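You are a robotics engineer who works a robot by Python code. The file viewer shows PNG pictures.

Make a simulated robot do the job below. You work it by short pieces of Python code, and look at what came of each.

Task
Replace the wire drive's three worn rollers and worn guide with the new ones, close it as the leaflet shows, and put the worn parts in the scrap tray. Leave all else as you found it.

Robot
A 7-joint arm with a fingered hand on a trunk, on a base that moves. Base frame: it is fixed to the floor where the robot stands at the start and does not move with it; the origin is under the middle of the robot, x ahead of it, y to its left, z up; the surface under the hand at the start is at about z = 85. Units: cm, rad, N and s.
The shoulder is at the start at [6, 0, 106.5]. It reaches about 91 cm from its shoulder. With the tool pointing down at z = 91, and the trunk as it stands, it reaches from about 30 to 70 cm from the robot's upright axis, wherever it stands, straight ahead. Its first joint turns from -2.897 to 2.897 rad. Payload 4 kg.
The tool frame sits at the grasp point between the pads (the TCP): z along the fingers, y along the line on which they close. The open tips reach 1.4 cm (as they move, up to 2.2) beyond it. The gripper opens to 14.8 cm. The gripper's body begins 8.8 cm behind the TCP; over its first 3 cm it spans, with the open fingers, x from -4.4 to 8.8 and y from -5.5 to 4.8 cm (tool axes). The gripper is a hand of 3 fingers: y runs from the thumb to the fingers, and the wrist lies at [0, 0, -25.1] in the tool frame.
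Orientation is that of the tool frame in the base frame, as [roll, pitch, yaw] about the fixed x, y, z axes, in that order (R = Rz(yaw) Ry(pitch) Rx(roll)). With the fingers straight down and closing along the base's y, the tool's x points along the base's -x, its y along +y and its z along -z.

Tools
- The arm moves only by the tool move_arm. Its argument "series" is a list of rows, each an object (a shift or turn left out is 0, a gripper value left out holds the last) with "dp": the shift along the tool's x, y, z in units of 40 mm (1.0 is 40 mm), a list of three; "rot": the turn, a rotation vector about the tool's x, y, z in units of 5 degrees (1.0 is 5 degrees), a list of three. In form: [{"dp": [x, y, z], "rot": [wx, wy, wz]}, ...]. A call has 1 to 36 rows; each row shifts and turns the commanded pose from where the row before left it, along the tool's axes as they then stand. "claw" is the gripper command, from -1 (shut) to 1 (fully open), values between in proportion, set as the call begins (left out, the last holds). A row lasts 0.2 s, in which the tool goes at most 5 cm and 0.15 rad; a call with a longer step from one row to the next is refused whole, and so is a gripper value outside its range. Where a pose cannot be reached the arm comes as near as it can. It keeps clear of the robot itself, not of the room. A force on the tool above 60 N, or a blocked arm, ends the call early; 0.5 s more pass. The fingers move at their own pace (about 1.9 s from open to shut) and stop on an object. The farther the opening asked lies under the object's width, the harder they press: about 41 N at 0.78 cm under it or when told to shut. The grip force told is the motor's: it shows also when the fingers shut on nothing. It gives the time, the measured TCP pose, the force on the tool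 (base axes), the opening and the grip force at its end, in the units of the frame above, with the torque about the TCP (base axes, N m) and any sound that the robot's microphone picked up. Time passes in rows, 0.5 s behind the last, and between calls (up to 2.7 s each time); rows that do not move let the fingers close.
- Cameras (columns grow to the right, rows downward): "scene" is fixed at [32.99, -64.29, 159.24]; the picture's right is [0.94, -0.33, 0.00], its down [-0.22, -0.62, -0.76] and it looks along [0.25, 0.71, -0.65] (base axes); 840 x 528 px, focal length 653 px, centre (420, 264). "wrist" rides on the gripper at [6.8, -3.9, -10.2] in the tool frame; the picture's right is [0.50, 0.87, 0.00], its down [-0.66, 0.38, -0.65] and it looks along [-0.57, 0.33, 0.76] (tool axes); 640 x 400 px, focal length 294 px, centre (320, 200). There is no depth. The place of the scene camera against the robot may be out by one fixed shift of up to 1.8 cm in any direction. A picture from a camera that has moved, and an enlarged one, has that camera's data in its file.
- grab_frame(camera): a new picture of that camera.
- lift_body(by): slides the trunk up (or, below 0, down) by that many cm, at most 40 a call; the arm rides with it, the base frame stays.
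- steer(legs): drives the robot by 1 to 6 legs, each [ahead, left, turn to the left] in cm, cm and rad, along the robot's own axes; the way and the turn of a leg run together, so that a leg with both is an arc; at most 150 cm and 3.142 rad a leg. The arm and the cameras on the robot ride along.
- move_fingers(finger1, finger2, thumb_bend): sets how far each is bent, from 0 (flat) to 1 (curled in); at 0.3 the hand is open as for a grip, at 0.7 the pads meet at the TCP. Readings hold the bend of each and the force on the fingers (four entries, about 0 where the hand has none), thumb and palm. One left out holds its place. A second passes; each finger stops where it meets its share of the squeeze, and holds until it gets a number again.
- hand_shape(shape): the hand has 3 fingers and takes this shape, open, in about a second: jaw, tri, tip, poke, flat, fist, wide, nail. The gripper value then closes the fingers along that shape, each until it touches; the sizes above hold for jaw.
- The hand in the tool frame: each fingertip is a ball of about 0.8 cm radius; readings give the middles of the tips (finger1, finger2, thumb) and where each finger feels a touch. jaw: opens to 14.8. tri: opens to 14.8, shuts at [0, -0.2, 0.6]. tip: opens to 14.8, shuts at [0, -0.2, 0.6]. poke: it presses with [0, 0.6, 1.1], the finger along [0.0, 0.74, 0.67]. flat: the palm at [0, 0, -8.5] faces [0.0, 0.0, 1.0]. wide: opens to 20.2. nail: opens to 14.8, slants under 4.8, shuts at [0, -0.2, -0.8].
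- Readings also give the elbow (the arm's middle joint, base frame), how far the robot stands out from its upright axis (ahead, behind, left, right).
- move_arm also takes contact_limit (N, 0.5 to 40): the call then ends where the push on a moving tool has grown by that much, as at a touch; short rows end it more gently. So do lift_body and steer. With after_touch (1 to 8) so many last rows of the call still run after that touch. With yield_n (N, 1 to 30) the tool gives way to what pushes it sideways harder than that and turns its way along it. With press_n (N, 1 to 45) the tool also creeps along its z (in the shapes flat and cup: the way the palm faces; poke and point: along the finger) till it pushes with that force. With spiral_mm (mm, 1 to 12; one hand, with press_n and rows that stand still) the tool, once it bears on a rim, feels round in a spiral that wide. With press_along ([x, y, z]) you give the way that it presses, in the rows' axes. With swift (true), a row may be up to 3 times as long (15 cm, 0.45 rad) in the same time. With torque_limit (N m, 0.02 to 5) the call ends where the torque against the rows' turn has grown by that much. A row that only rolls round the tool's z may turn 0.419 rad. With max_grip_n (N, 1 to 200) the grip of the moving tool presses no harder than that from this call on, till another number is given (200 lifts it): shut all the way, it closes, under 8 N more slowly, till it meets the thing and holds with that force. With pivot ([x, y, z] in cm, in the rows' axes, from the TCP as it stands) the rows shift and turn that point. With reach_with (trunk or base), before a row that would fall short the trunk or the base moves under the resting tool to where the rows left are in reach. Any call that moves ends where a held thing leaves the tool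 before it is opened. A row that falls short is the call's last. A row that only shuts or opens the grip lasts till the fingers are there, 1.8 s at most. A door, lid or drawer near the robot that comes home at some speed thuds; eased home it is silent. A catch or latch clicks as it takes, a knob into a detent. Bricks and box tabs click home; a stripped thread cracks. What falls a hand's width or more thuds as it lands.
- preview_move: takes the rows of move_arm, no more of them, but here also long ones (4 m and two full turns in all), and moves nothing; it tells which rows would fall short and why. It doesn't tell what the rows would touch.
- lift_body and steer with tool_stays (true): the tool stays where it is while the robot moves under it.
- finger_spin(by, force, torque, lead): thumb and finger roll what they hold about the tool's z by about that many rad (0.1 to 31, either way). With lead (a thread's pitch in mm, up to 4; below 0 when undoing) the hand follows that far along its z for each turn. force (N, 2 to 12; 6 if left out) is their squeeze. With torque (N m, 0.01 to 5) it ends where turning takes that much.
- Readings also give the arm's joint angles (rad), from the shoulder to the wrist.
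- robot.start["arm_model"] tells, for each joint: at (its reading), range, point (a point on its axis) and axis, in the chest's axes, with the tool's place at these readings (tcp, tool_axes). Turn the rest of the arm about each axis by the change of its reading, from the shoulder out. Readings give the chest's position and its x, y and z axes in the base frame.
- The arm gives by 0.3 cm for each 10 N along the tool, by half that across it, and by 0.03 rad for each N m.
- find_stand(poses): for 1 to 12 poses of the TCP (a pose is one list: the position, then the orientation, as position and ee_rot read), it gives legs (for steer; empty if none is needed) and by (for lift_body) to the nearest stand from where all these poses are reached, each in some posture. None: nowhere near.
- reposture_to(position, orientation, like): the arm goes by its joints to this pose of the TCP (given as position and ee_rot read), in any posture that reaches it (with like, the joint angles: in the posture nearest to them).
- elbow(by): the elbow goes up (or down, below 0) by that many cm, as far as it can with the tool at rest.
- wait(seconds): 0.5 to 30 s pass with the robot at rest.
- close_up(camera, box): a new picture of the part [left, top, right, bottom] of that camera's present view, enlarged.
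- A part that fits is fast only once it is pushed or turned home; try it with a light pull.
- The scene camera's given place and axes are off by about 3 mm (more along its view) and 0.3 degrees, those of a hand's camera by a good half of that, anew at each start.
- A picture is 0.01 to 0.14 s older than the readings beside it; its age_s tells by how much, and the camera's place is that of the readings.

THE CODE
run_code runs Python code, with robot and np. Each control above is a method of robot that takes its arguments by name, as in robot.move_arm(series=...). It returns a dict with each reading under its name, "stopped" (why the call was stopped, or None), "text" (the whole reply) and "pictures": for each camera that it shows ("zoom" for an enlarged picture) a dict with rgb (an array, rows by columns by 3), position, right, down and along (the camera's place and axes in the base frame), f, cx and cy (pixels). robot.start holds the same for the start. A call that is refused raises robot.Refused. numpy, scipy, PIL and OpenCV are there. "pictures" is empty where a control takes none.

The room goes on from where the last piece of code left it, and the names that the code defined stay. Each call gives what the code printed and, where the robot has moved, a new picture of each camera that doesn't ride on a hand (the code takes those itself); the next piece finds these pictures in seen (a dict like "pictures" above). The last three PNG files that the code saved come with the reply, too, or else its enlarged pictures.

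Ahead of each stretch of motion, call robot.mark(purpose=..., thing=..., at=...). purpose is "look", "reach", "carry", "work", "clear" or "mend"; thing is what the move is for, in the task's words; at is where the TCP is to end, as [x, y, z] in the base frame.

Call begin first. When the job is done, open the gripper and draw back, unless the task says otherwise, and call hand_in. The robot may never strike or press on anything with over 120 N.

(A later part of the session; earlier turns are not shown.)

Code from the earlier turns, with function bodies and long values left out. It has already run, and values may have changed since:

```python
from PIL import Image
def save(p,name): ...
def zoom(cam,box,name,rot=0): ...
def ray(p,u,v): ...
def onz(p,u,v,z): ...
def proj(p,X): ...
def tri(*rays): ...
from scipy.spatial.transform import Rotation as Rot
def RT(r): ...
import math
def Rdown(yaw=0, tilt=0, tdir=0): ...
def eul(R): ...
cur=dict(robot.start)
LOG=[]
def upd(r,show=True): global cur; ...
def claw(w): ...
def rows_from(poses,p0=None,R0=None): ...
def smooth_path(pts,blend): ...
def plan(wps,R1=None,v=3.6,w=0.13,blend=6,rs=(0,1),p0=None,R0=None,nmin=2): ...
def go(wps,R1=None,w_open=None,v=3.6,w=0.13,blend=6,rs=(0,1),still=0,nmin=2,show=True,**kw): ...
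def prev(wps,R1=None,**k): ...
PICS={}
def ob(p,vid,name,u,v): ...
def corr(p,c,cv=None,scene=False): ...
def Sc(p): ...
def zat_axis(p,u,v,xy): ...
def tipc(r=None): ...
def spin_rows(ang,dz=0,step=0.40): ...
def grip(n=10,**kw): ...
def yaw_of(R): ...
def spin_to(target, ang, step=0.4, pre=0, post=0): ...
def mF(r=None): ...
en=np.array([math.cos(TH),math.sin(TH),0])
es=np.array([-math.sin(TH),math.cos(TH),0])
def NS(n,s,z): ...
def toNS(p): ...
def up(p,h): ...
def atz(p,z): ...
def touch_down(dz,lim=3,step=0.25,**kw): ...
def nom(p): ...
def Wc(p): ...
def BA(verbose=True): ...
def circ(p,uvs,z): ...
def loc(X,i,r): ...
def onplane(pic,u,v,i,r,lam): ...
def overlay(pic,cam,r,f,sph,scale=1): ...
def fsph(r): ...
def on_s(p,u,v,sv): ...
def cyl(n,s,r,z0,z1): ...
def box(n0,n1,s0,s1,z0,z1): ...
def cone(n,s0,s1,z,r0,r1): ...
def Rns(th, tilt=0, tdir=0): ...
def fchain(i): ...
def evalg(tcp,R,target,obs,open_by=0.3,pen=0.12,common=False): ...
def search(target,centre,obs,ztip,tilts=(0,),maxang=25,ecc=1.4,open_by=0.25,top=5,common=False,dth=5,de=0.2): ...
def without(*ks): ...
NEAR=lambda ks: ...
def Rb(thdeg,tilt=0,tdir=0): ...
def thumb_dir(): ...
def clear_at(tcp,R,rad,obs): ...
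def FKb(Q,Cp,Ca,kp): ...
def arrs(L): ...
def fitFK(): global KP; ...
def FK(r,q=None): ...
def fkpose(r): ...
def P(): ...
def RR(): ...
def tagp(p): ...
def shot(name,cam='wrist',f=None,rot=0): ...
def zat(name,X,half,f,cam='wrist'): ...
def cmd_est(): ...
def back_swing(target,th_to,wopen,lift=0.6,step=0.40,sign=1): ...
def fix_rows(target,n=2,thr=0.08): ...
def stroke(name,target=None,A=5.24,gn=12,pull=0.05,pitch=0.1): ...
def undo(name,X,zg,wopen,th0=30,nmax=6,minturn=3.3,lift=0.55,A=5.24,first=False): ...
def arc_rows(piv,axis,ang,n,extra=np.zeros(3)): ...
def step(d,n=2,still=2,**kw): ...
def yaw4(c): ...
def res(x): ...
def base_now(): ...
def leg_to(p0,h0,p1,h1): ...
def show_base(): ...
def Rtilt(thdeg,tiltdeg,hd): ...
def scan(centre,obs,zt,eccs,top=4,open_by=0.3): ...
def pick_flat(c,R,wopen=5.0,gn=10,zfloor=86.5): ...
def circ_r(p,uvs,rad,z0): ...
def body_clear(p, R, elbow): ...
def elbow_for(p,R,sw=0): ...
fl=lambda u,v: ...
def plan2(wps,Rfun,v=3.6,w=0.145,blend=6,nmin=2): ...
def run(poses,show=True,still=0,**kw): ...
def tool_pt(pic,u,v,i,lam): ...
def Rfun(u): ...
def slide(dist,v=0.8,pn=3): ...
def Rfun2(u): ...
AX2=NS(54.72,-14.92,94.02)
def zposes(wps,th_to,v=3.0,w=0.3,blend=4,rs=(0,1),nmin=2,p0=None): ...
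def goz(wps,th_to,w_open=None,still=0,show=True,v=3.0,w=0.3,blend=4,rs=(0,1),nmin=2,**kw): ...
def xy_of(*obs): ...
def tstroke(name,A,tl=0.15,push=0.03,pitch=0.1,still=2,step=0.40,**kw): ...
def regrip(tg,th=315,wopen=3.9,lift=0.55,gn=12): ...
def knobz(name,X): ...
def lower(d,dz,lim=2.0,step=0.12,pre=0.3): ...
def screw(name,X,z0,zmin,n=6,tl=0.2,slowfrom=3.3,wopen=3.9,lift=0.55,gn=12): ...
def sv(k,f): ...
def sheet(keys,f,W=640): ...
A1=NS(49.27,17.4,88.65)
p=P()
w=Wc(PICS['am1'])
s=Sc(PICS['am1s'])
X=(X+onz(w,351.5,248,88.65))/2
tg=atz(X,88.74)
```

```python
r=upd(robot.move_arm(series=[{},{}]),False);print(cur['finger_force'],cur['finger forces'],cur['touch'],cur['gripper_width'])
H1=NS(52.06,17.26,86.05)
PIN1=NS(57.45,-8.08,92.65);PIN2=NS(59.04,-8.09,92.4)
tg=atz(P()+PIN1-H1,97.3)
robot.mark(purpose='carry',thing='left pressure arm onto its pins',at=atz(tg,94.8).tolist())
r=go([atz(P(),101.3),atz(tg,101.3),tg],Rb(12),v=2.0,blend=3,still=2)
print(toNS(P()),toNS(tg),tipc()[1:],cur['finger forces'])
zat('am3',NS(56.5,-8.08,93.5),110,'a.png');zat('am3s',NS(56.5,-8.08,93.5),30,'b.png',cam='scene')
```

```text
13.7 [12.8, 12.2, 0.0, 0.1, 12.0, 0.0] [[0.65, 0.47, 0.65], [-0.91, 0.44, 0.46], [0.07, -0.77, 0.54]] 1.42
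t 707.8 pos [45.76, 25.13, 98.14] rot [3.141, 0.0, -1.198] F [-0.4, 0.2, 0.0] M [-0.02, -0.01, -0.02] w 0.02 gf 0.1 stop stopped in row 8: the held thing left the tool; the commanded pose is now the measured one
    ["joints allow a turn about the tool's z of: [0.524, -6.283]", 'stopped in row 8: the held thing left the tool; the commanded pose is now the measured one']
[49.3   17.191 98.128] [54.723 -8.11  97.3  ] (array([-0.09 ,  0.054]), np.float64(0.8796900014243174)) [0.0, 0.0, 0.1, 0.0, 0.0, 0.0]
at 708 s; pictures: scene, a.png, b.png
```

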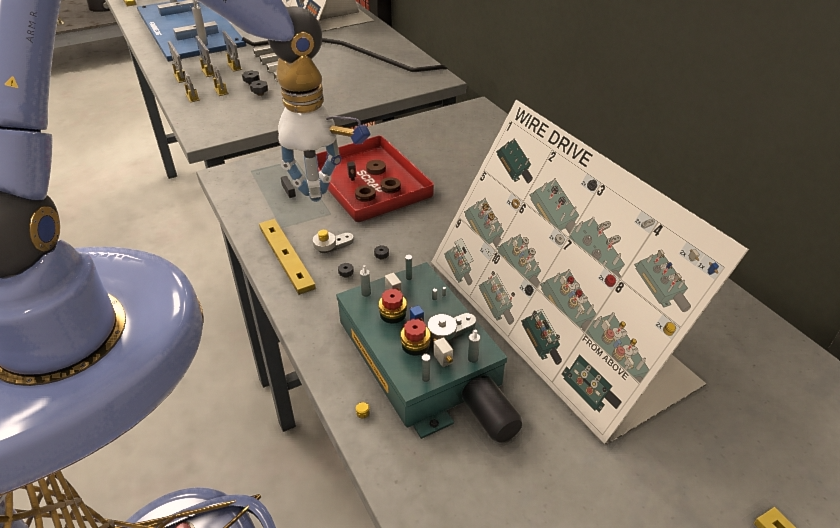

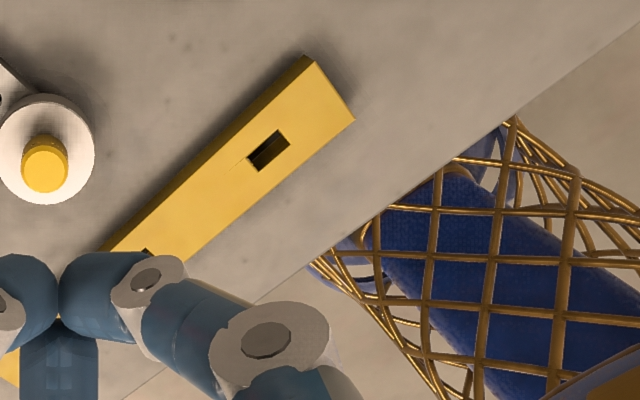

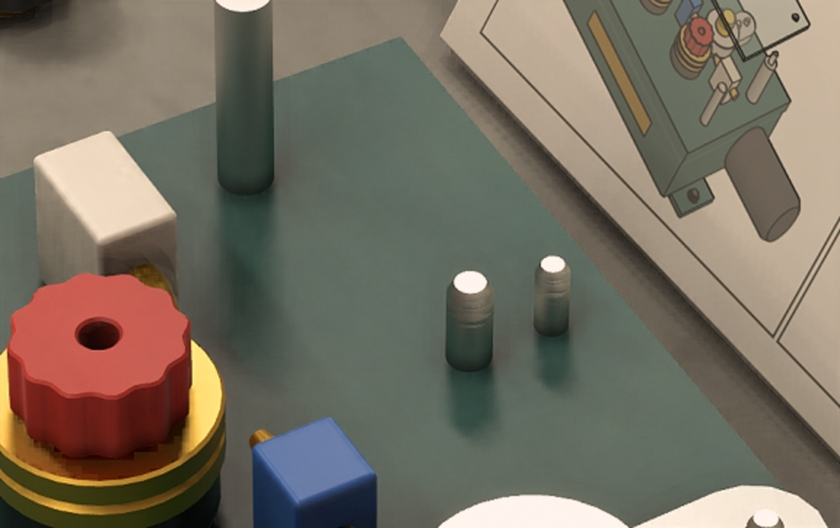

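```python
for i,l in enumerate(LOG):
    p=toNS(np.array(l['position']))
    if (l.get('t',0)>150 and l.get('t',0)<200 and l['gripper_width']<2.0) or i>len(LOG)-5:
        print(i,l.get('t'),p,l['force'],l['gripper_width'],l['finger_force'],l['finger forces'],l['fingertips'],l.get('touch'),l['bend'])
print(cur['text'])
zat('am4',NS(50.5,17.4,87),70,'a.png');zat('am4s',NS(51.5,17.4,87),30,'b.png',cam='scene')
```

```text
41 156.7 [ 53.121 -11.617  97.45 ] [-0.7, -0.5, -0.5] 1.68 16.0 [2.5, 1.0, 0.1, 0.0, 3.1, 0.0] [[1.01, 0.82, 0.69], [-1.51, 0.88, 0.6], [0.07, -1.92, 0.6]] [[1.1, 0.17, 0.72], [-1.53, 0.17, 0.55], [0.03, -1.15, 0.57]] [0.67, 0.65, 0.64]
42 158.8 [ 53.054 -11.535  99.09 ] [0.3, 0.0, -1.2] 1.6 16.1 [12.5, 10.5, 0.0, 0.0, 19.4, 0.0] [[0.49, 0.6, 0.45], [-0.79, 0.68, 0.31], [0.01, -1.86, 0.56]] [[0.55, 0.07, 0.48], [-0.54, 0.01, 0.46], [-0.05, -1.38, 0.54]] [0.71, 0.7, 0.64]
43 163.7 [52.172 36.997 89.16 ] [0.0, -0.2, -1.0] 1.54 15.4 [12.2, 10.7, 0.0, 0.0, 20.6, 0.0] [[0.49, 0.6, 0.45], [-0.79, 0.5, 0.44], [0.03, -1.88, 0.58]] [[0.47, 0.09, 0.49], [-0.62, 0.11, 0.47], [0.02, -1.36, 0.67]] [0.71, 0.7, 0.64]
44 164.7 [50.957 36.886 88.48 ] [0.0, -1.1, -0.4] 1.54 15.6 [12.3, 10.7, 0.0, 0.0, 20.7, 0.0] [[0.49, 0.6, 0.45], [-0.79, 0.5, 0.44], [0.03, -1.88, 0.58]] [[0.55, 0.12, 0.59], [-0.72, -0.04, 0.47], [0.0, -1.44, 0.58]] [0.71, 0.7, 0.64]
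45 166.7 [50.924 36.932 87.22 ] [-0.5, 0.5, 1.4] 1.55 15.8 [12.6, 11.1, 0.0, 0.0, 21.4, 0.1] [[0.49, 0.6, 0.45], [-0.79, 0.5, 0.44], [0.02, -1.81, 0.58]] [[0.54, 0.12, 0.52], [-0.67, 0.1, 0.55], [0.0, -1.35, 0.6]] [0.71, 0.7, 0.64]
50 178.0 [54.695 -8.027 94.99 ] [0.5, 0.9, 0.6] 1.33 9.9 [7.5, 7.7, 0.0, 0.1, 8.5, 0.1] [[1.39, 0.84, 0.53], [-1.28, 0.64, 0.55], [-0.02, -1.39, 0.59]] [[0.94, 0.6, 0.48], [-0.7, 0.52, 0.56], [-0.04, -0.88, 0.62]] [0.66, 0.67, 0.67]
51 180.9 [54.659 -8.123 97.22 ] [-0.6, 0.1, -2.3] 1.33 13.7 [11.7, 11.9, 0.0, 0.1, 11.8, 0.0] [[1.22, 0.84, 0.41], [-1.21, 0.58, 0.43], [0.0, -1.27, 0.64]] [[0.88, 0.49, 0.47], [-0.78, 0.35, 0.57], [-0.03, -0.75, 0.56]] [0.66, 0.67, 0.67]
52 184.9 [49.45  17.458 90.79 ] [0.1, 1.0, -1.9] 1.36 13.9 [13.0, 12.9, 0.0, 0.0, 11.9, 0.1] [[1.22, 0.84, 0.41], [-1.2, 0.77, 0.51], [0.03, -1.31, 0.56]] [[0.83, 0.61, 0.44], [-0.67, 0.52, 0.51], [0.01, -0.69, 0.52]] [0.66, 0.67, 0.67]
53 187.5 [49.479 17.575 89.   ] [-1.4, 0.5, -0.4] 1.35 14.1 [14.2, 13.6, 0.1, 0.0, 12.5, 0.1] [[1.22, 0.84, 0.41], [-1.2, 0.77, 0.51], [0.03, -1.31, 0.56]] [[0.74, 0.6, 0.4], [-0.69, 0.46, 0.51], [-0.02, -0.74, 0.49]] [0.67, 0.67, 0.67]
247 704.4 [49.196 17.521 88.74 ] [0.8, 0.3, -0.9] 2.97 0.0 [0.0, 0.0, 0.1, 0.0, 0.1, 0.0] [[1.95, 1.09, 0.66], [-1.95, 1.24, 0.59], [0.0, -2.21, 0.61]] None [0.62, 0.62, 0.62]
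248 705.3 [49.306 17.33  88.73 ] [0.0, -0.7, 1.9] 1.03 8.0 [3.6, 1.7, 0.0, 0.0, 2.3, 0.1] [[1.31, 0.64, 0.72], [-1.39, 0.88, 0.69], [0.02, -1.49, 0.67]] [[0.89, 0.58, 1.19], [-0.79, 0.56, 0.7], [-0.03, -0.84, 0.68]] [0.66, 0.65, 0.67]
249 705.9 [49.27  17.356 88.71 ] [0.3, -0.6, 0.1] 1.42 13.7 [12.8, 12.2, 0.0, 0.1, 12.0, 0.0] [[1.17, 0.69, 0.63], [-1.25, 0.69, 0.53], [0.08, -1.24, 0.43]] [[0.65, 0.47, 0.65], [-0.91, 0.44, 0.46], [0.07, -0.77, 0.54]] [0.67, 0.67, 0.66]
250 707.8 [49.28  17.233 98.14 ] [-0.4, 0.2, 0.0] 0.02 0.1 [0.0, 0.0, 0.1, 0.0, 0.0, 0.0] [[0.7, 0.44, 0.5], [-0.81, 0.56, 0.62], [0.01, -0.82, 0.69]] None [0.7, 0.69, 0.7]
t: 707.8
position: [45.76, 25.13, 98.14]
ee_rot: [3.141, 0.0, -1.198]
force: [-0.4, 0.2, 0.0]
moment: [-0.02, -0.01, -0.02]
gripper_width: 0.02
finger_force: 0.1
shape: tip
bend: [0.7, 0.69, 0.7]
finger forces: [0.0, 0.0, 0.1, 0.0, 0.0, 0.0]
fingertips: [[0.7, 0.44, 0.5], [-0.81, 0.56, 0.62], [0.01, -0.82, 0.69]]
joint angles: [-0.963, 0.565, -0.737, 1.932, 0.508, 0.836, 2.882]
elbow: [20.1, 20.47, 142.53]
joints allow a turn about the tool's z of: [0.524, -6.283]
trunk travel left (down, up): [-59.1, -0.1]
robot x, y, heading: [3.42, 2.05, 0.164]
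stands out: [53.4, 31.7, 33.3, 29.0]
chest position: [3.07, 2.14, 115.5]
chest axes: [[0.9871, 0.1604, -0.0004], [-0.1604, 0.9871, -0.0002], [0.0003, 0.0003, 1.0]]
stopped in row 8: the held thing left the tool; the commanded pose is now the measured one
at 708 s; pictures: a.png, b.png
```

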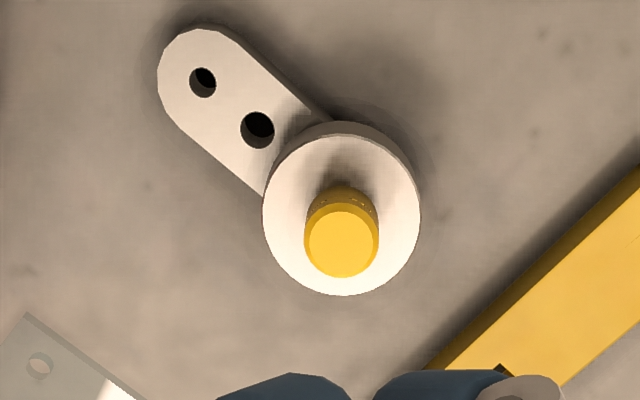

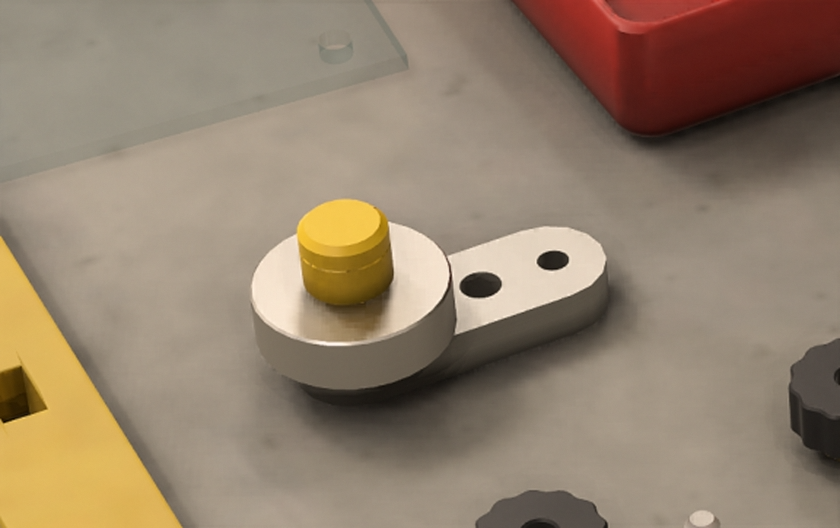

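```python
for i,l in enumerate(LOG):
    p=toNS(np.array(l['position']))
    if 47<=i<=54 or (70<=i<=110 and abs(p[0]-54.7)<1.5 and abs(p[1]+14.9)<1.5):
        R=Rot.from_euler('xyz',l['ee_rot']).as_matrix();v=-R[:,1];th=math.degrees(math.atan2(v@es,v@en))%360
        print(i,l.get('t'),p,'th%.0f'%th,'F',l['force'],'M',l['moment'],'w',l['gripper_width'],l['finger_force'],[l['finger forces'][k] for k in (0,1,4)],l['fingertips'],[t and t[2] for t in (l.get('touch') or [])],l['stopped'])
w=Wc(PICS['am4']);s=Sc(PICS['am4s'])
for (a,b) in (((257.5,129.5),(480.5,284)),((202.5,82),(553,260)),((341,243),(342,222))):
    Y,e=tri(ray(w,*a),ray(s,*b));print(toNS(Y),e)
print(robot.start.keys())
```

```text
47 173.7 [ 50.406  -8.09  100.5  ] th30 F [-0.4, 1.0, -0.8] M [-0.02, 0.01, 0.0] w 4.3 0.0 [0.0, 0.0, 0.0] [[2.54, 1.51, 0.59], [-2.55, 1.61, 0.58], [-0.03, -2.88, 0.55]] [] None
48 175.3 [54.626 -8.198 96.91 ] th12 F [-0.1, -0.1, -0.1] M [0.01, -0.02, 0.0] w 2.76 0.1 [0.1, 0.1, 0.0] [[1.85, 1.1, 0.55], [-1.88, 1.13, 0.57], [-0.05, -2.07, 0.54]] [] None
49 176.9 [54.674 -8.034 95.01 ] th12 F [-0.4, -0.2, -0.3] M [-0.03, -0.02, 0.03] w 2.76 0.0 [0.0, 0.0, 0.1] [[1.85, 1.1, 0.55], [-1.88, 1.13, 0.57], [-0.05, -2.07, 0.54]] [] None
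50 178.0 [54.695 -8.027 94.99 ] th12 F [0.5, 0.9, 0.6] M [0.01, -0.03, -0.02] w 1.33 9.9 [7.5, 7.7, 8.5] [[1.39, 0.84, 0.53], [-1.28, 0.64, 0.55], [-0.02, -1.39, 0.59]] [0.48, 0.56, 0.62] None
51 180.9 [54.659 -8.123 97.22 ] th12 F [-0.6, 0.1, -2.3] M [-0.03, 0.01, -0.01] w 1.33 13.7 [11.7, 11.9, 11.8] [[1.22, 0.84, 0.41], [-1.21, 0.58, 0.43], [0.0, -1.27, 0.64]] [0.47, 0.57, 0.56] None
52 184.9 [49.45  17.458 90.79 ] th12 F [0.1, 1.0, -1.9] M [0.01, 0.05, 0.0] w 1.36 13.9 [13.0, 12.9, 11.9] [[1.22, 0.84, 0.41], [-1.2, 0.77, 0.51], [0.03, -1.31, 0.56]] [0.44, 0.51, 0.52] None
53 187.5 [49.479 17.575 89.   ] th12 F [-1.4, 0.5, -0.4] M [0.0, -0.02, -0.05] w 1.35 14.1 [14.2, 13.6, 12.5] [[1.22, 0.84, 0.41], [-1.2, 0.77, 0.51], [0.03, -1.31, 0.56]] [0.4, 0.51, 0.49] stopped in row 10: the force on the tool changed by as much as was asked; the commanded pose now lies on the row's line, as far along as the tool got
54 188.8 [49.413 17.363 89.04 ] th12 F [-0.6, 0.2, 0.3] M [-0.01, -0.02, -0.04] w 3.08 0.0 [0.0, 0.0, 0.0] [[1.96, 1.05, 0.59], [-2.02, 1.21, 0.58], [-0.04, -2.3, 0.6]] [] None
78 265.0 [ 54.641 -14.832  96.78 ] th104 F [-0.4, -0.2, -0.1] M [0.03, 0.04, -0.02] w 3.78 0.1 [0.0, 0.0, 0.0] [[2.37, 1.37, 0.53], [-2.36, 1.27, 0.6], [-0.02, -2.72, 0.7]] [] None
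79 266.7 [ 54.768 -14.863  94.84 ] th104 F [0.3, 0.1, -0.2] M [0.01, -0.01, -0.01] w 2.73 0.1 [0.0, 0.0, 0.0] [[1.89, 1.0, 0.57], [-1.95, 1.13, 0.6], [-0.04, -2.17, 0.67]] [] None
80 268.7 [ 54.743 -14.829  94.8  ] th104 F [0.3, -1.0, 0.3] M [0.0, 0.01, -0.01] w 1.32 16.4 [15.0, 14.0, 13.1] [[1.2, 0.69, 0.56], [-1.33, 0.62, 0.5], [-0.04, -1.29, 0.46]] [0.57, 0.46, 0.5] None
81 271.0 [ 54.676 -14.99   94.97 ] th139 F [-0.6, -1.3, -0.7] M [-0.01, 0.01, -0.18] w 1.36 15.9 [15.6, 18.3, 14.0] [[0.92, 0.97, 0.51], [-1.56, 0.55, 0.49], [-0.04, -1.29, 0.46]] [0.54, 0.46, 0.46] None
82 272.6 [ 54.28  -14.751  95.22 ] th139 F [-10.1, -3.0, -2.9] M [-0.01, 0.05, -0.04] w 1.28 16.1 [16.2, 14.2, 0.1] [[0.97, -0.54, 0.29], [-1.09, 0.9, 0.52], [0.01, -0.82, 0.31]] [0.26, 0.47, None] None
83 275.7 [ 53.958 -14.738  95.21 ] th139 F [-0.6, 0.0, -0.9] M [0.01, -0.03, -0.04] w 2.83 0.2 [0.0, 0.1, 0.1] [[1.94, 1.13, 0.6], [-1.93, 1.06, 0.6], [-0.05, -2.14, 0.52]] [] None
84 276.9 [ 55.383 -14.946  94.86 ] th135 F [0.1, 0.1, 0.1] M [0.0, 0.02, -0.01] w 2.79 0.1 [0.0, 0.0, 0.1] [[1.94, 1.13, 0.6], [-1.93, 1.06, 0.6], [-0.05, -2.14, 0.52]] [] None
85 278.4 [ 54.735 -14.817  94.85 ] th135 F [-0.2, -0.6, 0.0] M [-0.04, -0.01, -0.01] w 1.36 11.6 [8.4, 10.5, 9.3] [[1.17, 0.64, 0.48], [-1.42, 0.82, 0.61], [0.0, -1.35, 0.53]] [0.47, 0.55, 0.56] None
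86 280.2 [ 55.135 -14.732  95.23 ] th135 F [-1.3, 0.1, 4.2] M [-0.01, 0.01, 0.02] w 1.41 5.8 [3.7, 6.5, 4.8] [[0.97, 0.35, 0.29], [-1.42, 0.9, 0.6], [0.02, -1.19, 0.52]] [0.81, 0.93, 0.9] None
87 282.4 [ 55.13  -14.761  95.28 ] th135 F [-0.3, -0.1, -1.2] M [0.02, -0.02, 0.02] w 2.65 0.1 [0.0, 0.1, 0.0] [[1.87, 1.15, 0.59], [-1.9, 1.11, 0.66], [0.01, -2.14, 0.66]] [] None
88 283.6 [ 54.817 -14.871  94.87 ] th135 F [0.2, 0.4, 0.4] M [0.01, 0.03, -0.03] w 2.71 0.0 [0.0, 0.0, 0.0] [[1.87, 1.15, 0.59], [-1.9, 1.11, 0.66], [0.01, -2.14, 0.66]] [] None
89 285.2 [ 54.648 -14.853  94.61 ] th135 F [0.7, 0.0, 1.3] M [-0.03, 0.05, 0.01] w 2.74 0.0 [0.1, 1.7, 0.1] [[1.82, 0.92, 0.6], [-1.9, 1.11, 0.66], [0.01, -2.14, 0.66]] [None, 1.49, None] stopped in row 6: the force on the tool changed by as much as was asked; the commanded pose now lies on the row's line, as far along as the tool got
90 287.0 [ 54.595 -14.865  94.58 ] th135 F [-0.8, -0.6, -0.3] M [-0.03, 0.02, -0.01] w 1.47 20.5 [20.7, 17.0, 18.6] [[1.32, 0.84, 0.51], [-1.15, 0.57, 0.48], [-0.04, -1.17, 0.53]] [0.46, 0.52, 0.55] None
91 288.2 [ 54.602 -14.886  94.82 ] th135 F [-7.8, 0.1, 1.0] M [0.01, 0.14, 0.04] w 1.48 24.5 [20.9, 20.7, 26.0] [[1.31, 0.69, 0.54], [-1.11, 0.58, 0.5], [-0.04, -1.17, 0.53]] [0.52, 0.49, 0.61] None
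92 289.6 [ 54.799 -15.041  95.29 ] th135 F [-5.7, 0.4, -1.9] M [-0.01, 0.1, 0.03] w 1.5 23.8 [21.3, 20.4, 23.2] [[1.25, 0.81, 0.48], [-1.05, 0.56, 0.38], [-0.04, -1.17, 0.53]] [0.42, 0.44, 0.49] None
93 291.3 [ 55.286 -14.98   95.69 ] th135 F [0.9, 0.5, 0.5] M [-0.02, 0.02, 0.0] w 1.45 24.1 [20.8, 20.3, 19.0] [[0.79, 1.18, 0.35], [-1.26, 0.16, 0.4], [0.06, -1.03, 0.33]] [0.4, 0.45, 0.37] None
[52.608 17.38  86.14 ] [0.038, 0.038]
[54.205 17.429 86.111] [0.044, 0.044]
[49.889 17.323 88.784] [0.028, 0.028]
dict_keys(['stopped', 'text', 't', 'position', 'ee_rot', 'force', 'moment', 'gripper_width', 'finger_force', 'shape', 'bend', 'finger forces', 'fingertips', 'joint angles', 'elbow', 'trunk travel left (down, up)', 'robot x, y, heading', 'stands out', 'chest position', 'chest axes', 'pictures', 'arm_model'])
at 708 s; pictures: none, as the robot has not moved
```

```python
A1=NS(49.86,17.31,88.7)
robot.mark(purpose='mend',thing='left pressure arm (slipped, grip again)',at=atz(A1,88.98).tolist())
tg=atz(A1,88.97)
go([atz(A1,93),atz(A1,90.6)],Rb(12),w_open=2.9,v=1.8,blend=2,nmin=4,still=0,show=False)
z=zat('am5',NS(50.5,17.4,87),120,None)
go([atz(A1,89.8),tg],Rb(12),v=0.6,blend=0.6,nmin=3,still=1,show=False)
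print(toNS(P()),toNS(tg))
zat('am6',A1,60,'a.png')
```

```text
[49.923 17.358 89.02 ] [49.86 17.31 88.97]
at 711 s; pictures: scene, a.png
```

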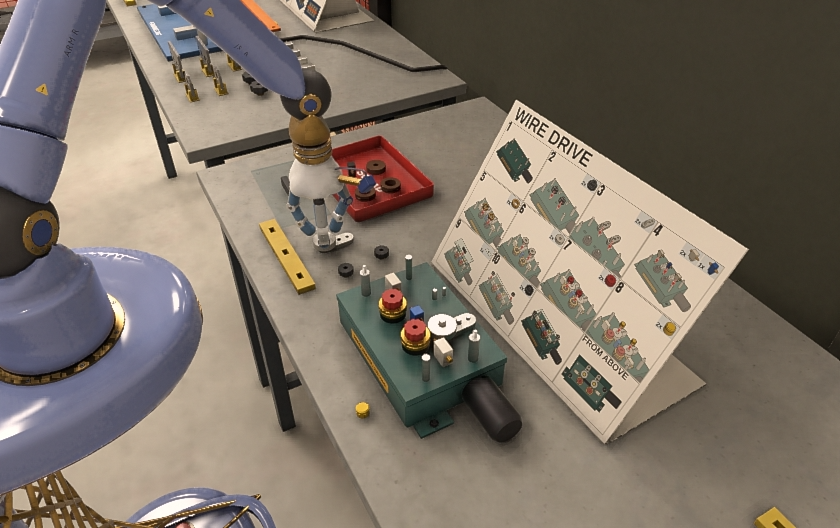

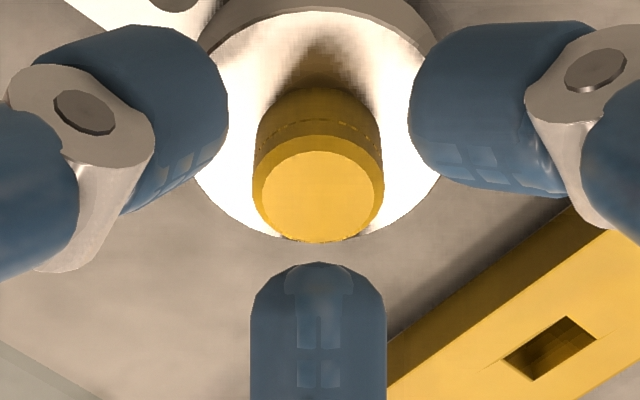

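```python
print(toNS(onz(Wc(PICS['am6']),318,196,88.72)),toNS(P()))
r=upd(robot.move_arm(series=[{'dp':[0,0,0.06/4]},{}],claw=-1,max_grip_n=14))
print(toNS(P()),toNS(tipc()[0]),tipc()[1:],cur['finger forces'],cur['fingertips'])
r=step([0,0,1.5],n=7,still=2)
zat('am7',NS(51,17.4,88),120,'a.png');zat('am7s',NS(51.5,17.4,88),30,'b.png',cam='scene')
```

```text
[49.962 17.27  88.72 ] [49.923 17.358 89.02 ]
t 711.9 pos [46.33, 25.45, 88.99] rot [-3.141, 0.002, -1.19] F [-0.1, -0.7, -0.5] M [0.01, 0.01, -0.02] w 1.07 gf 9.9 stop None
    ['touch: [[0.66, 0.49, 0.75], [-0.85, 0.57, 0.61], [-0.02, -0.79, 0.6]]', "joints allow a turn about the tool's z of: [0.524, -6.283]"]
[49.937 17.349 88.995] [49.838 17.407 88.381] (array([-0.077,  0.085]), np.float64(1.4179167561649573)) [9.3, 8.2, 0.0, 0.1, 9.2, 0.0] [[1.21, 0.68, 0.7], [-1.35, 0.71, 0.6], [0.01, -1.33, 0.54]]
P [49.833 17.272 90.428] c [49.681 17.322 89.808] F [ 0.368  0.202 -1.75 ] M [0.012 0.008 0.   ] w 1.19 ff [14.3, 12.9, 13.4] tips [[1.19, 0.71, 0.66], [-1.35, 0.71, 0.6], [0.0, -1.25, 0.6]] tz [0.6, 0.54, 0.61] None
at 714 s; pictures: scene, a.png, b.png
```

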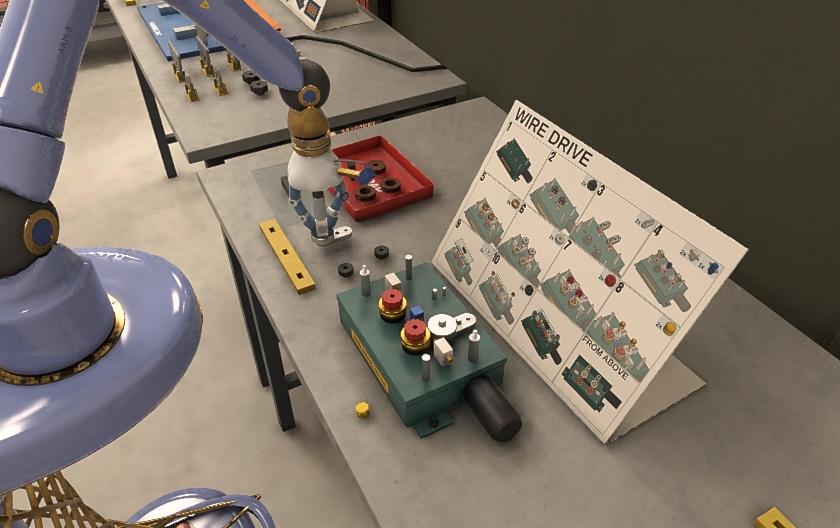

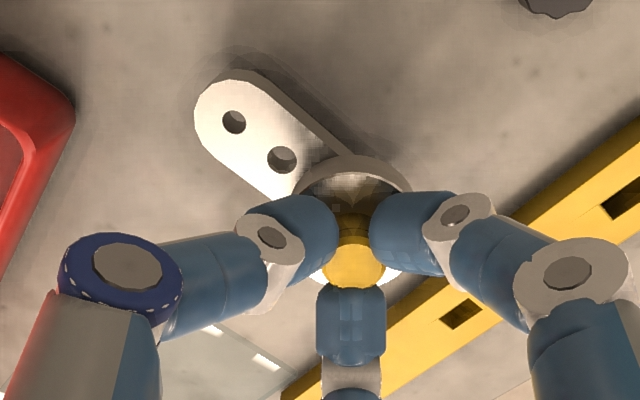

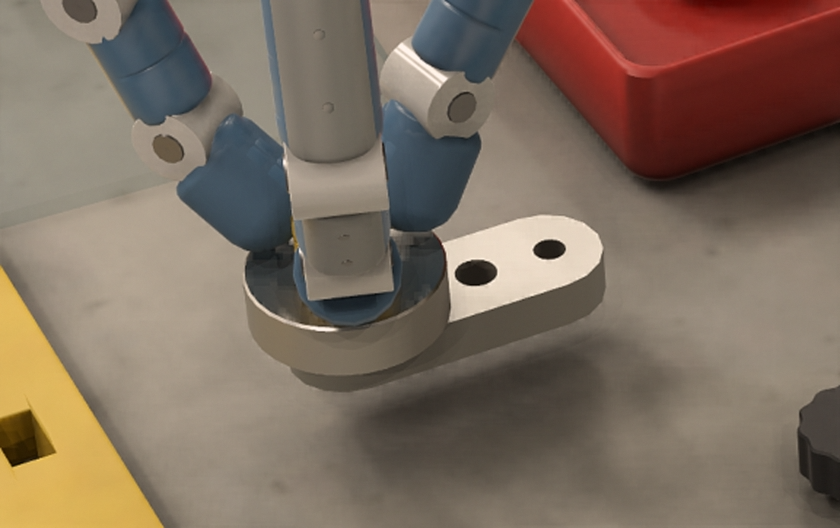

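```python
w=Wc(PICS['am7']);s=Sc(PICS['am7s'])
Hs=[]
for (a,b) in (((281.5,159),(475.5,272)),((234,122),(548.5,249))):
    Y,e=tri(ray(w,*a),ray(s,*b));Hs.append(Y);print(toNS(Y),e,toNS(Y-P()))
tg=atz(P()+PIN1-Hs[0],97.5)
robot.mark(purpose='carry',thing='left pressure arm onto its pins',at=atz(tg,95).tolist())
pts=smooth_path([P(),atz(P(),101.2),atz(tg,101.2),tg],4.0)
sl=np.r_[0,np.cumsum(np.linalg.norm(np.diff(pts,axis=0),axis=1))];n=34
sp=np.minimum(1,np.minimum((np.arange(n)+0.6)/6,(n-np.arange(n)-0.4)/6));u=np.cumsum(sp)/sp.sum()*sl[-1]
poses=[(np.array([np.interp(x,sl,pts[:,j]) for j in range(3)]),RR()) for x in u]
for q,_ in poses[::3]: print(toNS(q))
print(np.diff(u).max())
```

```text
[52.514 17.362 87.58 ] [0.044, 0.044] [ 2.681  0.09  -2.848]
[54.084 17.37  87.582] [0.029, 0.029] [ 4.251  0.098 -2.846]
[49.833 17.272 90.562]
[49.833 17.272 92.304]
[49.833 17.272 95.922]
[49.963 16.603 99.811]
[ 50.647  13.079 101.2  ]
[ 51.412   9.133 101.2  ]
[ 52.178   5.186 101.2  ]
[ 52.943   1.24  101.2  ]
[ 53.709  -2.706 101.2  ]
[ 54.469  -6.623 100.889]
[54.769 -8.17  98.572]
[54.769 -8.17  97.5  ]
1.339924698234995
at 714 s; pictures: none, as the robot has not moved
```

```python
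r=run(poses,still=2)
print(toNS(P()),toNS(tg),tipc()[1:],cur['finger forces'])
zat('am8',NS(56.5,-8.08,93.5),110,'a.png');zat('am8s',NS(56.5,-8.08,93.5),30,'b.png',cam='scene')
```

```text
t 721.3 pos [55.56, 1.1, 97.42] rot [-3.138, 0.001, -1.189] F [0.2, -0.1, -1.5] M [-0.05, 0.01, 0.02] w 1.17 gf 13.8 stop None
    ['mean force: [0.11, 0.01, -1.37]', 'touch: [[0.69, 0.53, 0.6], [-0.84, 0.46, 0.58], [-0.01, -0.77, 0.66]]', "joints allow a turn about the tool's z of: [1.047, -6.283]"]
[54.899 -8.144 97.413] [54.769 -8.17  97.5  ] (array([-0.033,  0.111]), np.float64(1.361610316119625)) [14.4, 13.6, 0.0, 0.1, 11.9, 0.0]
at 721 s; pictures: scene, a.png, b.png
```

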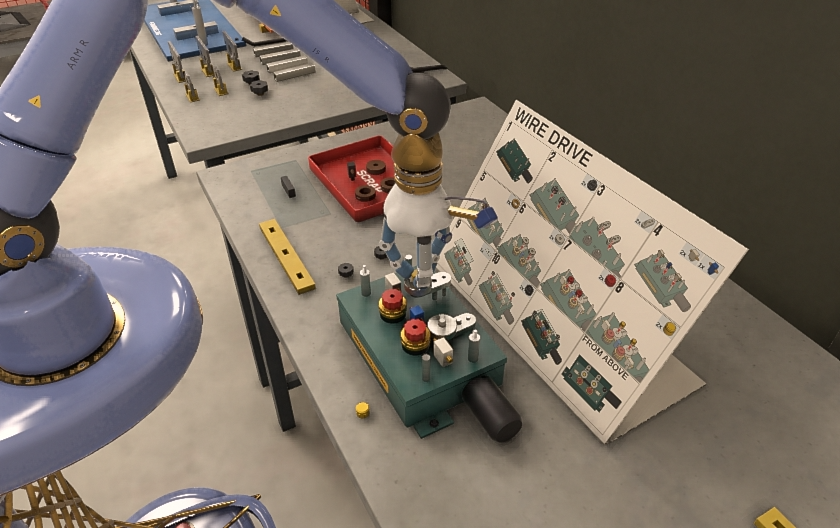

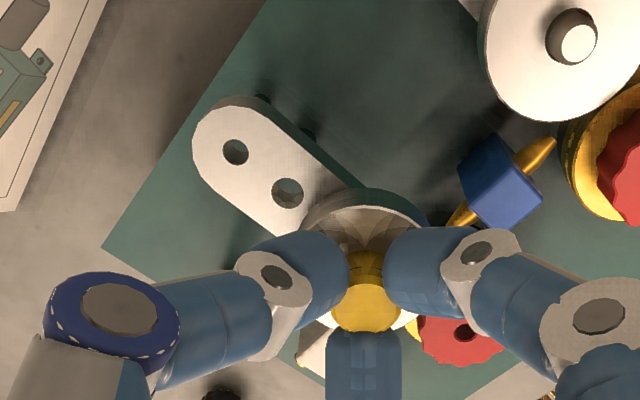

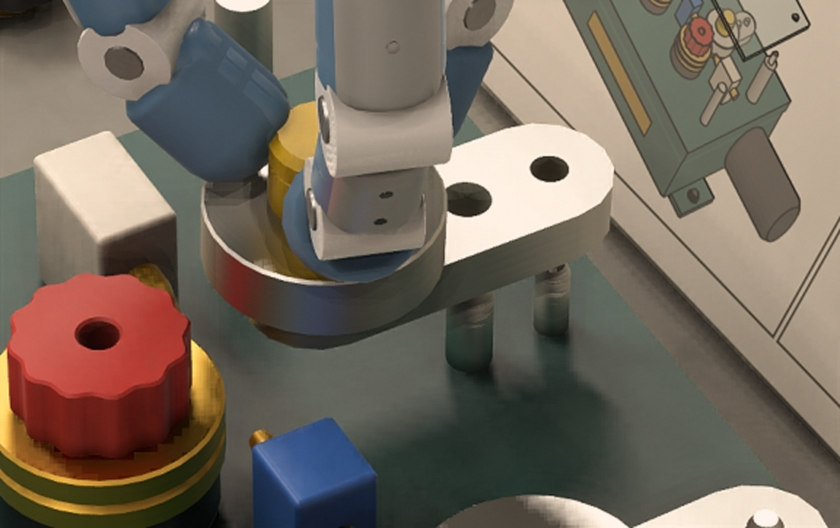

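```python
w=Wc(PICS['am8']);s=Sc(PICS['am8s']);s0=Sc(PICS['am3s'])
Hs=[]
for (a,b) in (((287,193),(468.5,199)),((235.5,151.5),(549.5,168.5))):
    Y,e=tri(ray(w,*a),ray(s,*b));Hs.append(Y);print(toNS(Y),e,toNS(Y-P()),toNS(xy_of((w,*a),(s,*b))[0]))
print('pins',toNS(onz(s0,469.5,282,92.65)),toNS(onz(s0,552.5,264,92.4)))
print('pin bases in wrist pred',proj(w,atz(PIN1,91.07)),proj(w,atz(PIN2,91.07)),'tops',proj(w,PIN1),proj(w,PIN2))
print('ax2 in wrist',proj(w,AX2),toNS(onz(w,577.5,43,94.02)),'knob1',toNS(onz(w,465,333,94.7)))
z=zat('am8z',NS(58.2,-8.08,93.3),40,'a.png')
w=Wc(z);print(proj(w,atz(PIN1,91.07)),proj(w,atz(PIN2,91.07)),'tops',proj(w,PIN1),proj(w,PIN2))
```

```text
[57.485 -7.994 94.48 ] [0.057, 0.057] [ 2.586  0.15  -2.932] [57.468 -7.933 94.353]
[59.058 -7.979 94.46 ] [0.074, 0.074] [ 4.159  0.164 -2.952] [59.067 -7.841 94.198]
pins [57.485 -7.991 92.65 ] [59.063 -8.044 92.4  ]
pin bases in wrist pred [301.613 145.388] [259.19  108.434] tops [296.677 165.785] [251.981 123.677]
ax2 in wrist [572.589  51.549] [ 54.787 -15.091  94.02 ] knob1 [50.701 -8.202 94.7  ]
[404.545 169.77 ] [287.886  68.152] tops [390.971 225.861] [268.065 110.068]
at 721 s; pictures: a.png
```

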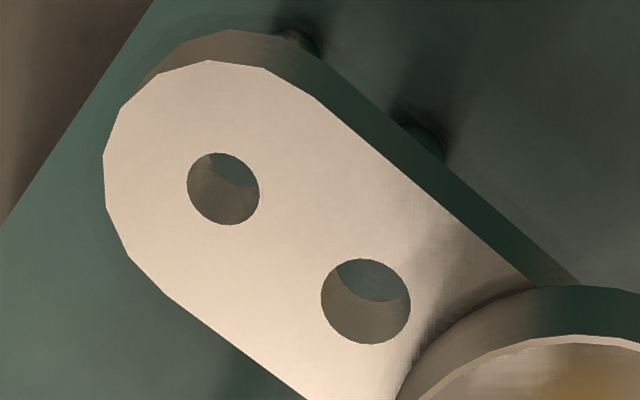

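```python
w=Wc(PICS['am8z'])
for nm,hw,hs,pw,ps,zp in (('1',(365.5,301),(468.5,199),(413,150),(469.5,282),92.65),('2',(223.5,188.5),(549.5,168.5),(296,53),(552.5,264),92.4)):
    H,zh=xy_of((w,*hw),(s,*hs));Q,zq=xy_of((w,*pw),(s0,*ps))
    print(nm,'lat',toNS(H),zh,toNS(Q),zq,'d',toNS(Q-H)[:2])
    for zz in (94.45,94.55):
        print('   z',zz,'scene d',toNS(onz(s0,*ps,zp)-onz(s,*hs,zz))[:2],'wrist d',toNS(onz(w,*pw,91.07)-onz(w,*hw,zz))[:2])
# right arm's pins give the pin top heights
```

```text
1 lat [57.461 -7.945 94.367] [np.float64(94.2368939582044), np.float64(94.49784190178272)] [57.418 -8.106 91.61 ] [np.float64(90.44481004636596), np.float64(92.77535449836006)] d [-0.043 -0.161]
   z 94.45 scene d [-0.002 -0.091] wrist d [ 0.013 -0.276]
   z 94.55 scene d [0.053 0.003] wrist d [-0.007 -0.232]
2 lat [59.056 -7.858 94.238] [np.float64(94.0576675981064), np.float64(94.41755201538749)] [59.032 -8.095 91.496] [np.float64(90.53591489473723), np.float64(92.45550335378788)] d [-0.024 -0.237]
   z 94.45 scene d [ 0.025 -0.155] wrist d [-0.021 -0.243]
   z 94.55 scene d [ 0.083 -0.06 ] wrist d [-0.029 -0.199]
at 721 s; pictures: none, as the robot has not moved
```

```python
tg=P()+NS(-0.01,-0.16,-0.55)
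go([tg],Rb(thumb_dir()-0.6),v=0.25,nmin=3,still=2)
print(toNS(P()),toNS(tg),thumb_dir())
z=zat('am9',NS(58.2,-8.08,93.3),40,'a.png');zat('am9s',NS(57.5,-8.08,93),20,'b.png',cam='scene')
```

```text
t 722.6 pos [55.35, 0.84, 96.92] rot [-3.141, 0.003, -1.196] F [-0.2, -0.3, -1.5] M [0.03, 0.01, 0.0] w 1.17 gf 14.1 stop None
    ['mean force: [0.18, -0.29, -1.9]', 'touch: [[0.72, 0.53, 0.61], [-0.85, 0.49, 0.59], [-0.02, -0.79, 0.61]]', "joints allow a turn about the tool's z of: [1.047, -6.283]"]
[54.742 -8.341 96.911] [54.889 -8.304 96.863] 11.917938661426595
at 723 s; pictures: scene, a.png, b.png
```

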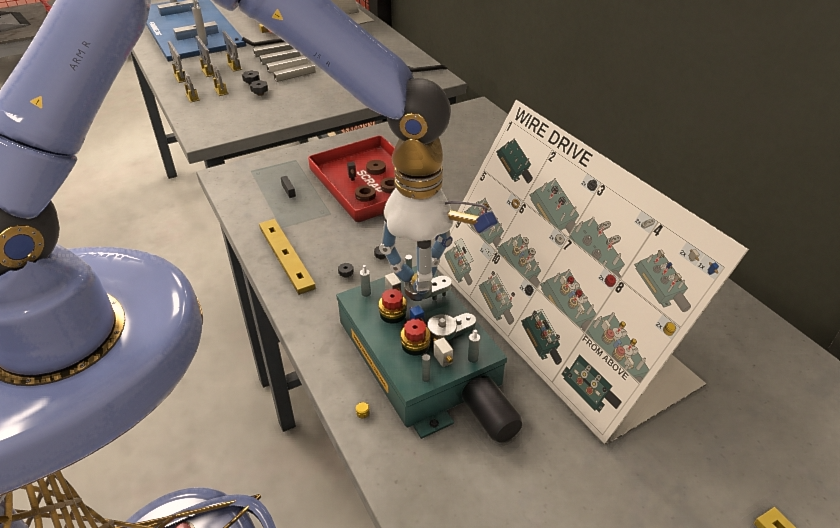

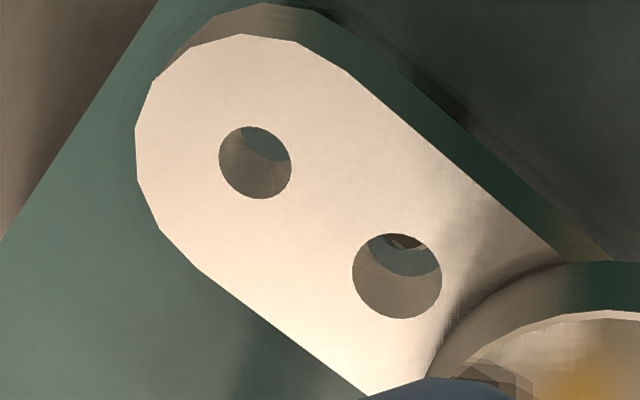

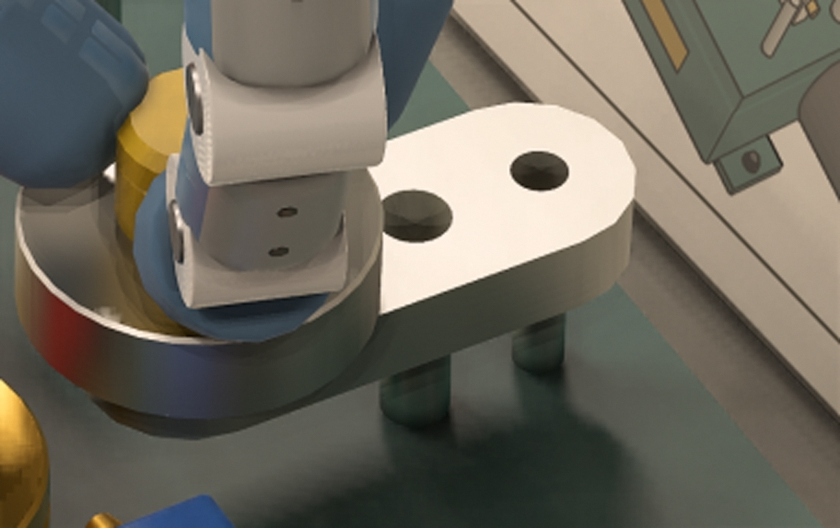

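```python
r=lower(NS(0.04,0.02,0),2.1,lim=2.5,step=0.13,pre=0.12)
z=zat('am10',NS(57,-8.08,92.5),70,'a.png');zat('am10s',NS(56.5,-8.08,93),30,'b.png',cam='scene')
```

```text
P [54.755 -8.202 94.973] c [54.631 -8.182 94.359] F [ 0.033 -0.411 -0.2  ] M [-0.002 -0.01  -0.03 ] w 1.19 [[1.19, 0.71, 0.66], [-1.27, 0.73, 0.58], [0.0, -1.25, 0.6]] None
at 726 s; pictures: scene, a.png, b.png
```

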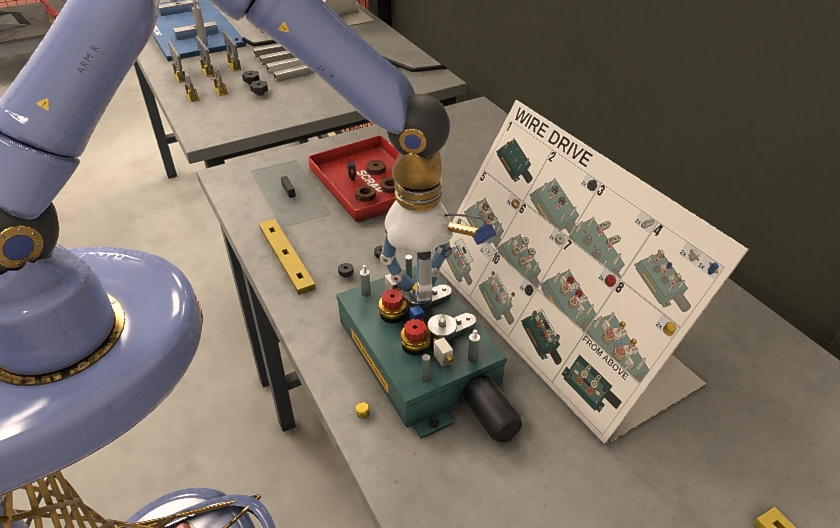

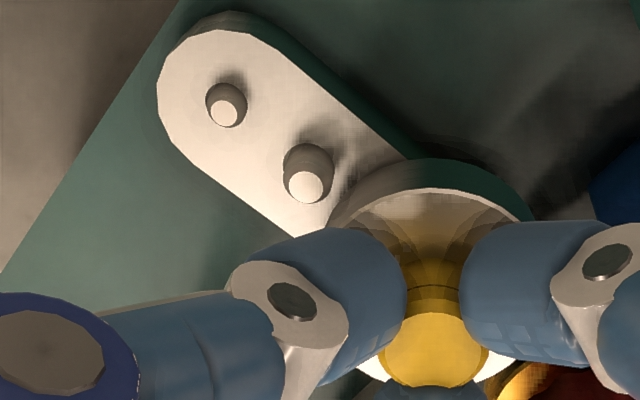

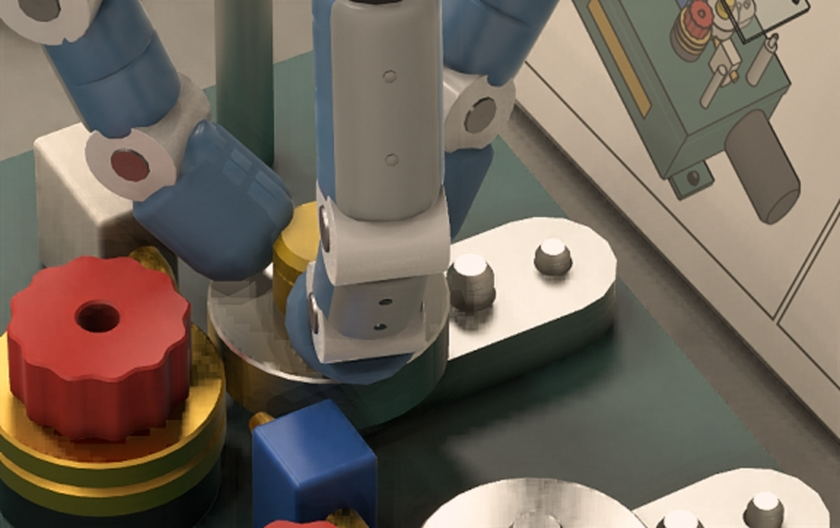

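```python
robot.mark(purpose='work',thing='press the left pressure arm home',at=atz(P(),94.85).tolist())
r=touch_down(0.24,4,step=0.08);print(toNS(P()),toNS(mF()))
robot.mark(purpose='clear',thing='left pressure arm',at=atz(P(),100).tolist())
r=upd(robot.move_arm(series=[{},{}],claw=claw(2.8)),False)
CP=NS(41.08,-17.45,86.5)
robot.mark(purpose='reach',thing='right yellow cap',at=atz(CP,86.75).tolist())
p=P()
r=goz([atz(p,100),atz(CP,100),atz(CP,88.6)],180,v=2.4,blend=3,rs=(0.1,0.82),still=1)
print(toNS(P()),thumb_dir())
zat('cp1',CP,70,'a.png');zat('cp1s',CP,30,'b.png',cam='scene');zat('drive1',NS(53,-11.5,93),50,'c.png',cam='scene')
```

```text
t 727.7 pos [55.32, 1.05, 95.03] rot [-3.141, 0.001, -1.199] F [0.2, 0.0, -0.8] M [-0.02, -0.01, -0.02] w 1.23 gf 14.1 stop stopped in row 3: the force on the tool changed by as much as was asked; the commanded pose now lies on the row's line, as far along as the tool got
    ['touch: [[0.78, 0.59, 0.58], [-0.86, 0.49, 0.53], [0.03, -0.87, 0.59]]', "joints allow a turn about the tool's z of: [1.047, -6.283]", "stopped in row 3: the force on the tool changed by as much as was asked; the commanded pose now lies on the row's line, as far along as the tool got"]
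[54.765 -8.184 94.968] [ 0.197 -0.033 -0.8  ]
t 735.5 pos [43.33, -10.35, 88.53] rot [-3.141, -0.001, 1.73] F [-0.2, 1.5, 0.3] M [0.02, 0.01, -0.02] w 2.79 gf 0.2 stop None
    ["joints allow a turn about the tool's z of: [4.538, -3.491]"]
[ 41.007 -17.384  88.492] 179.6943738294848
at 736 s; pictures: scene, a.png, b.png, c.png
```

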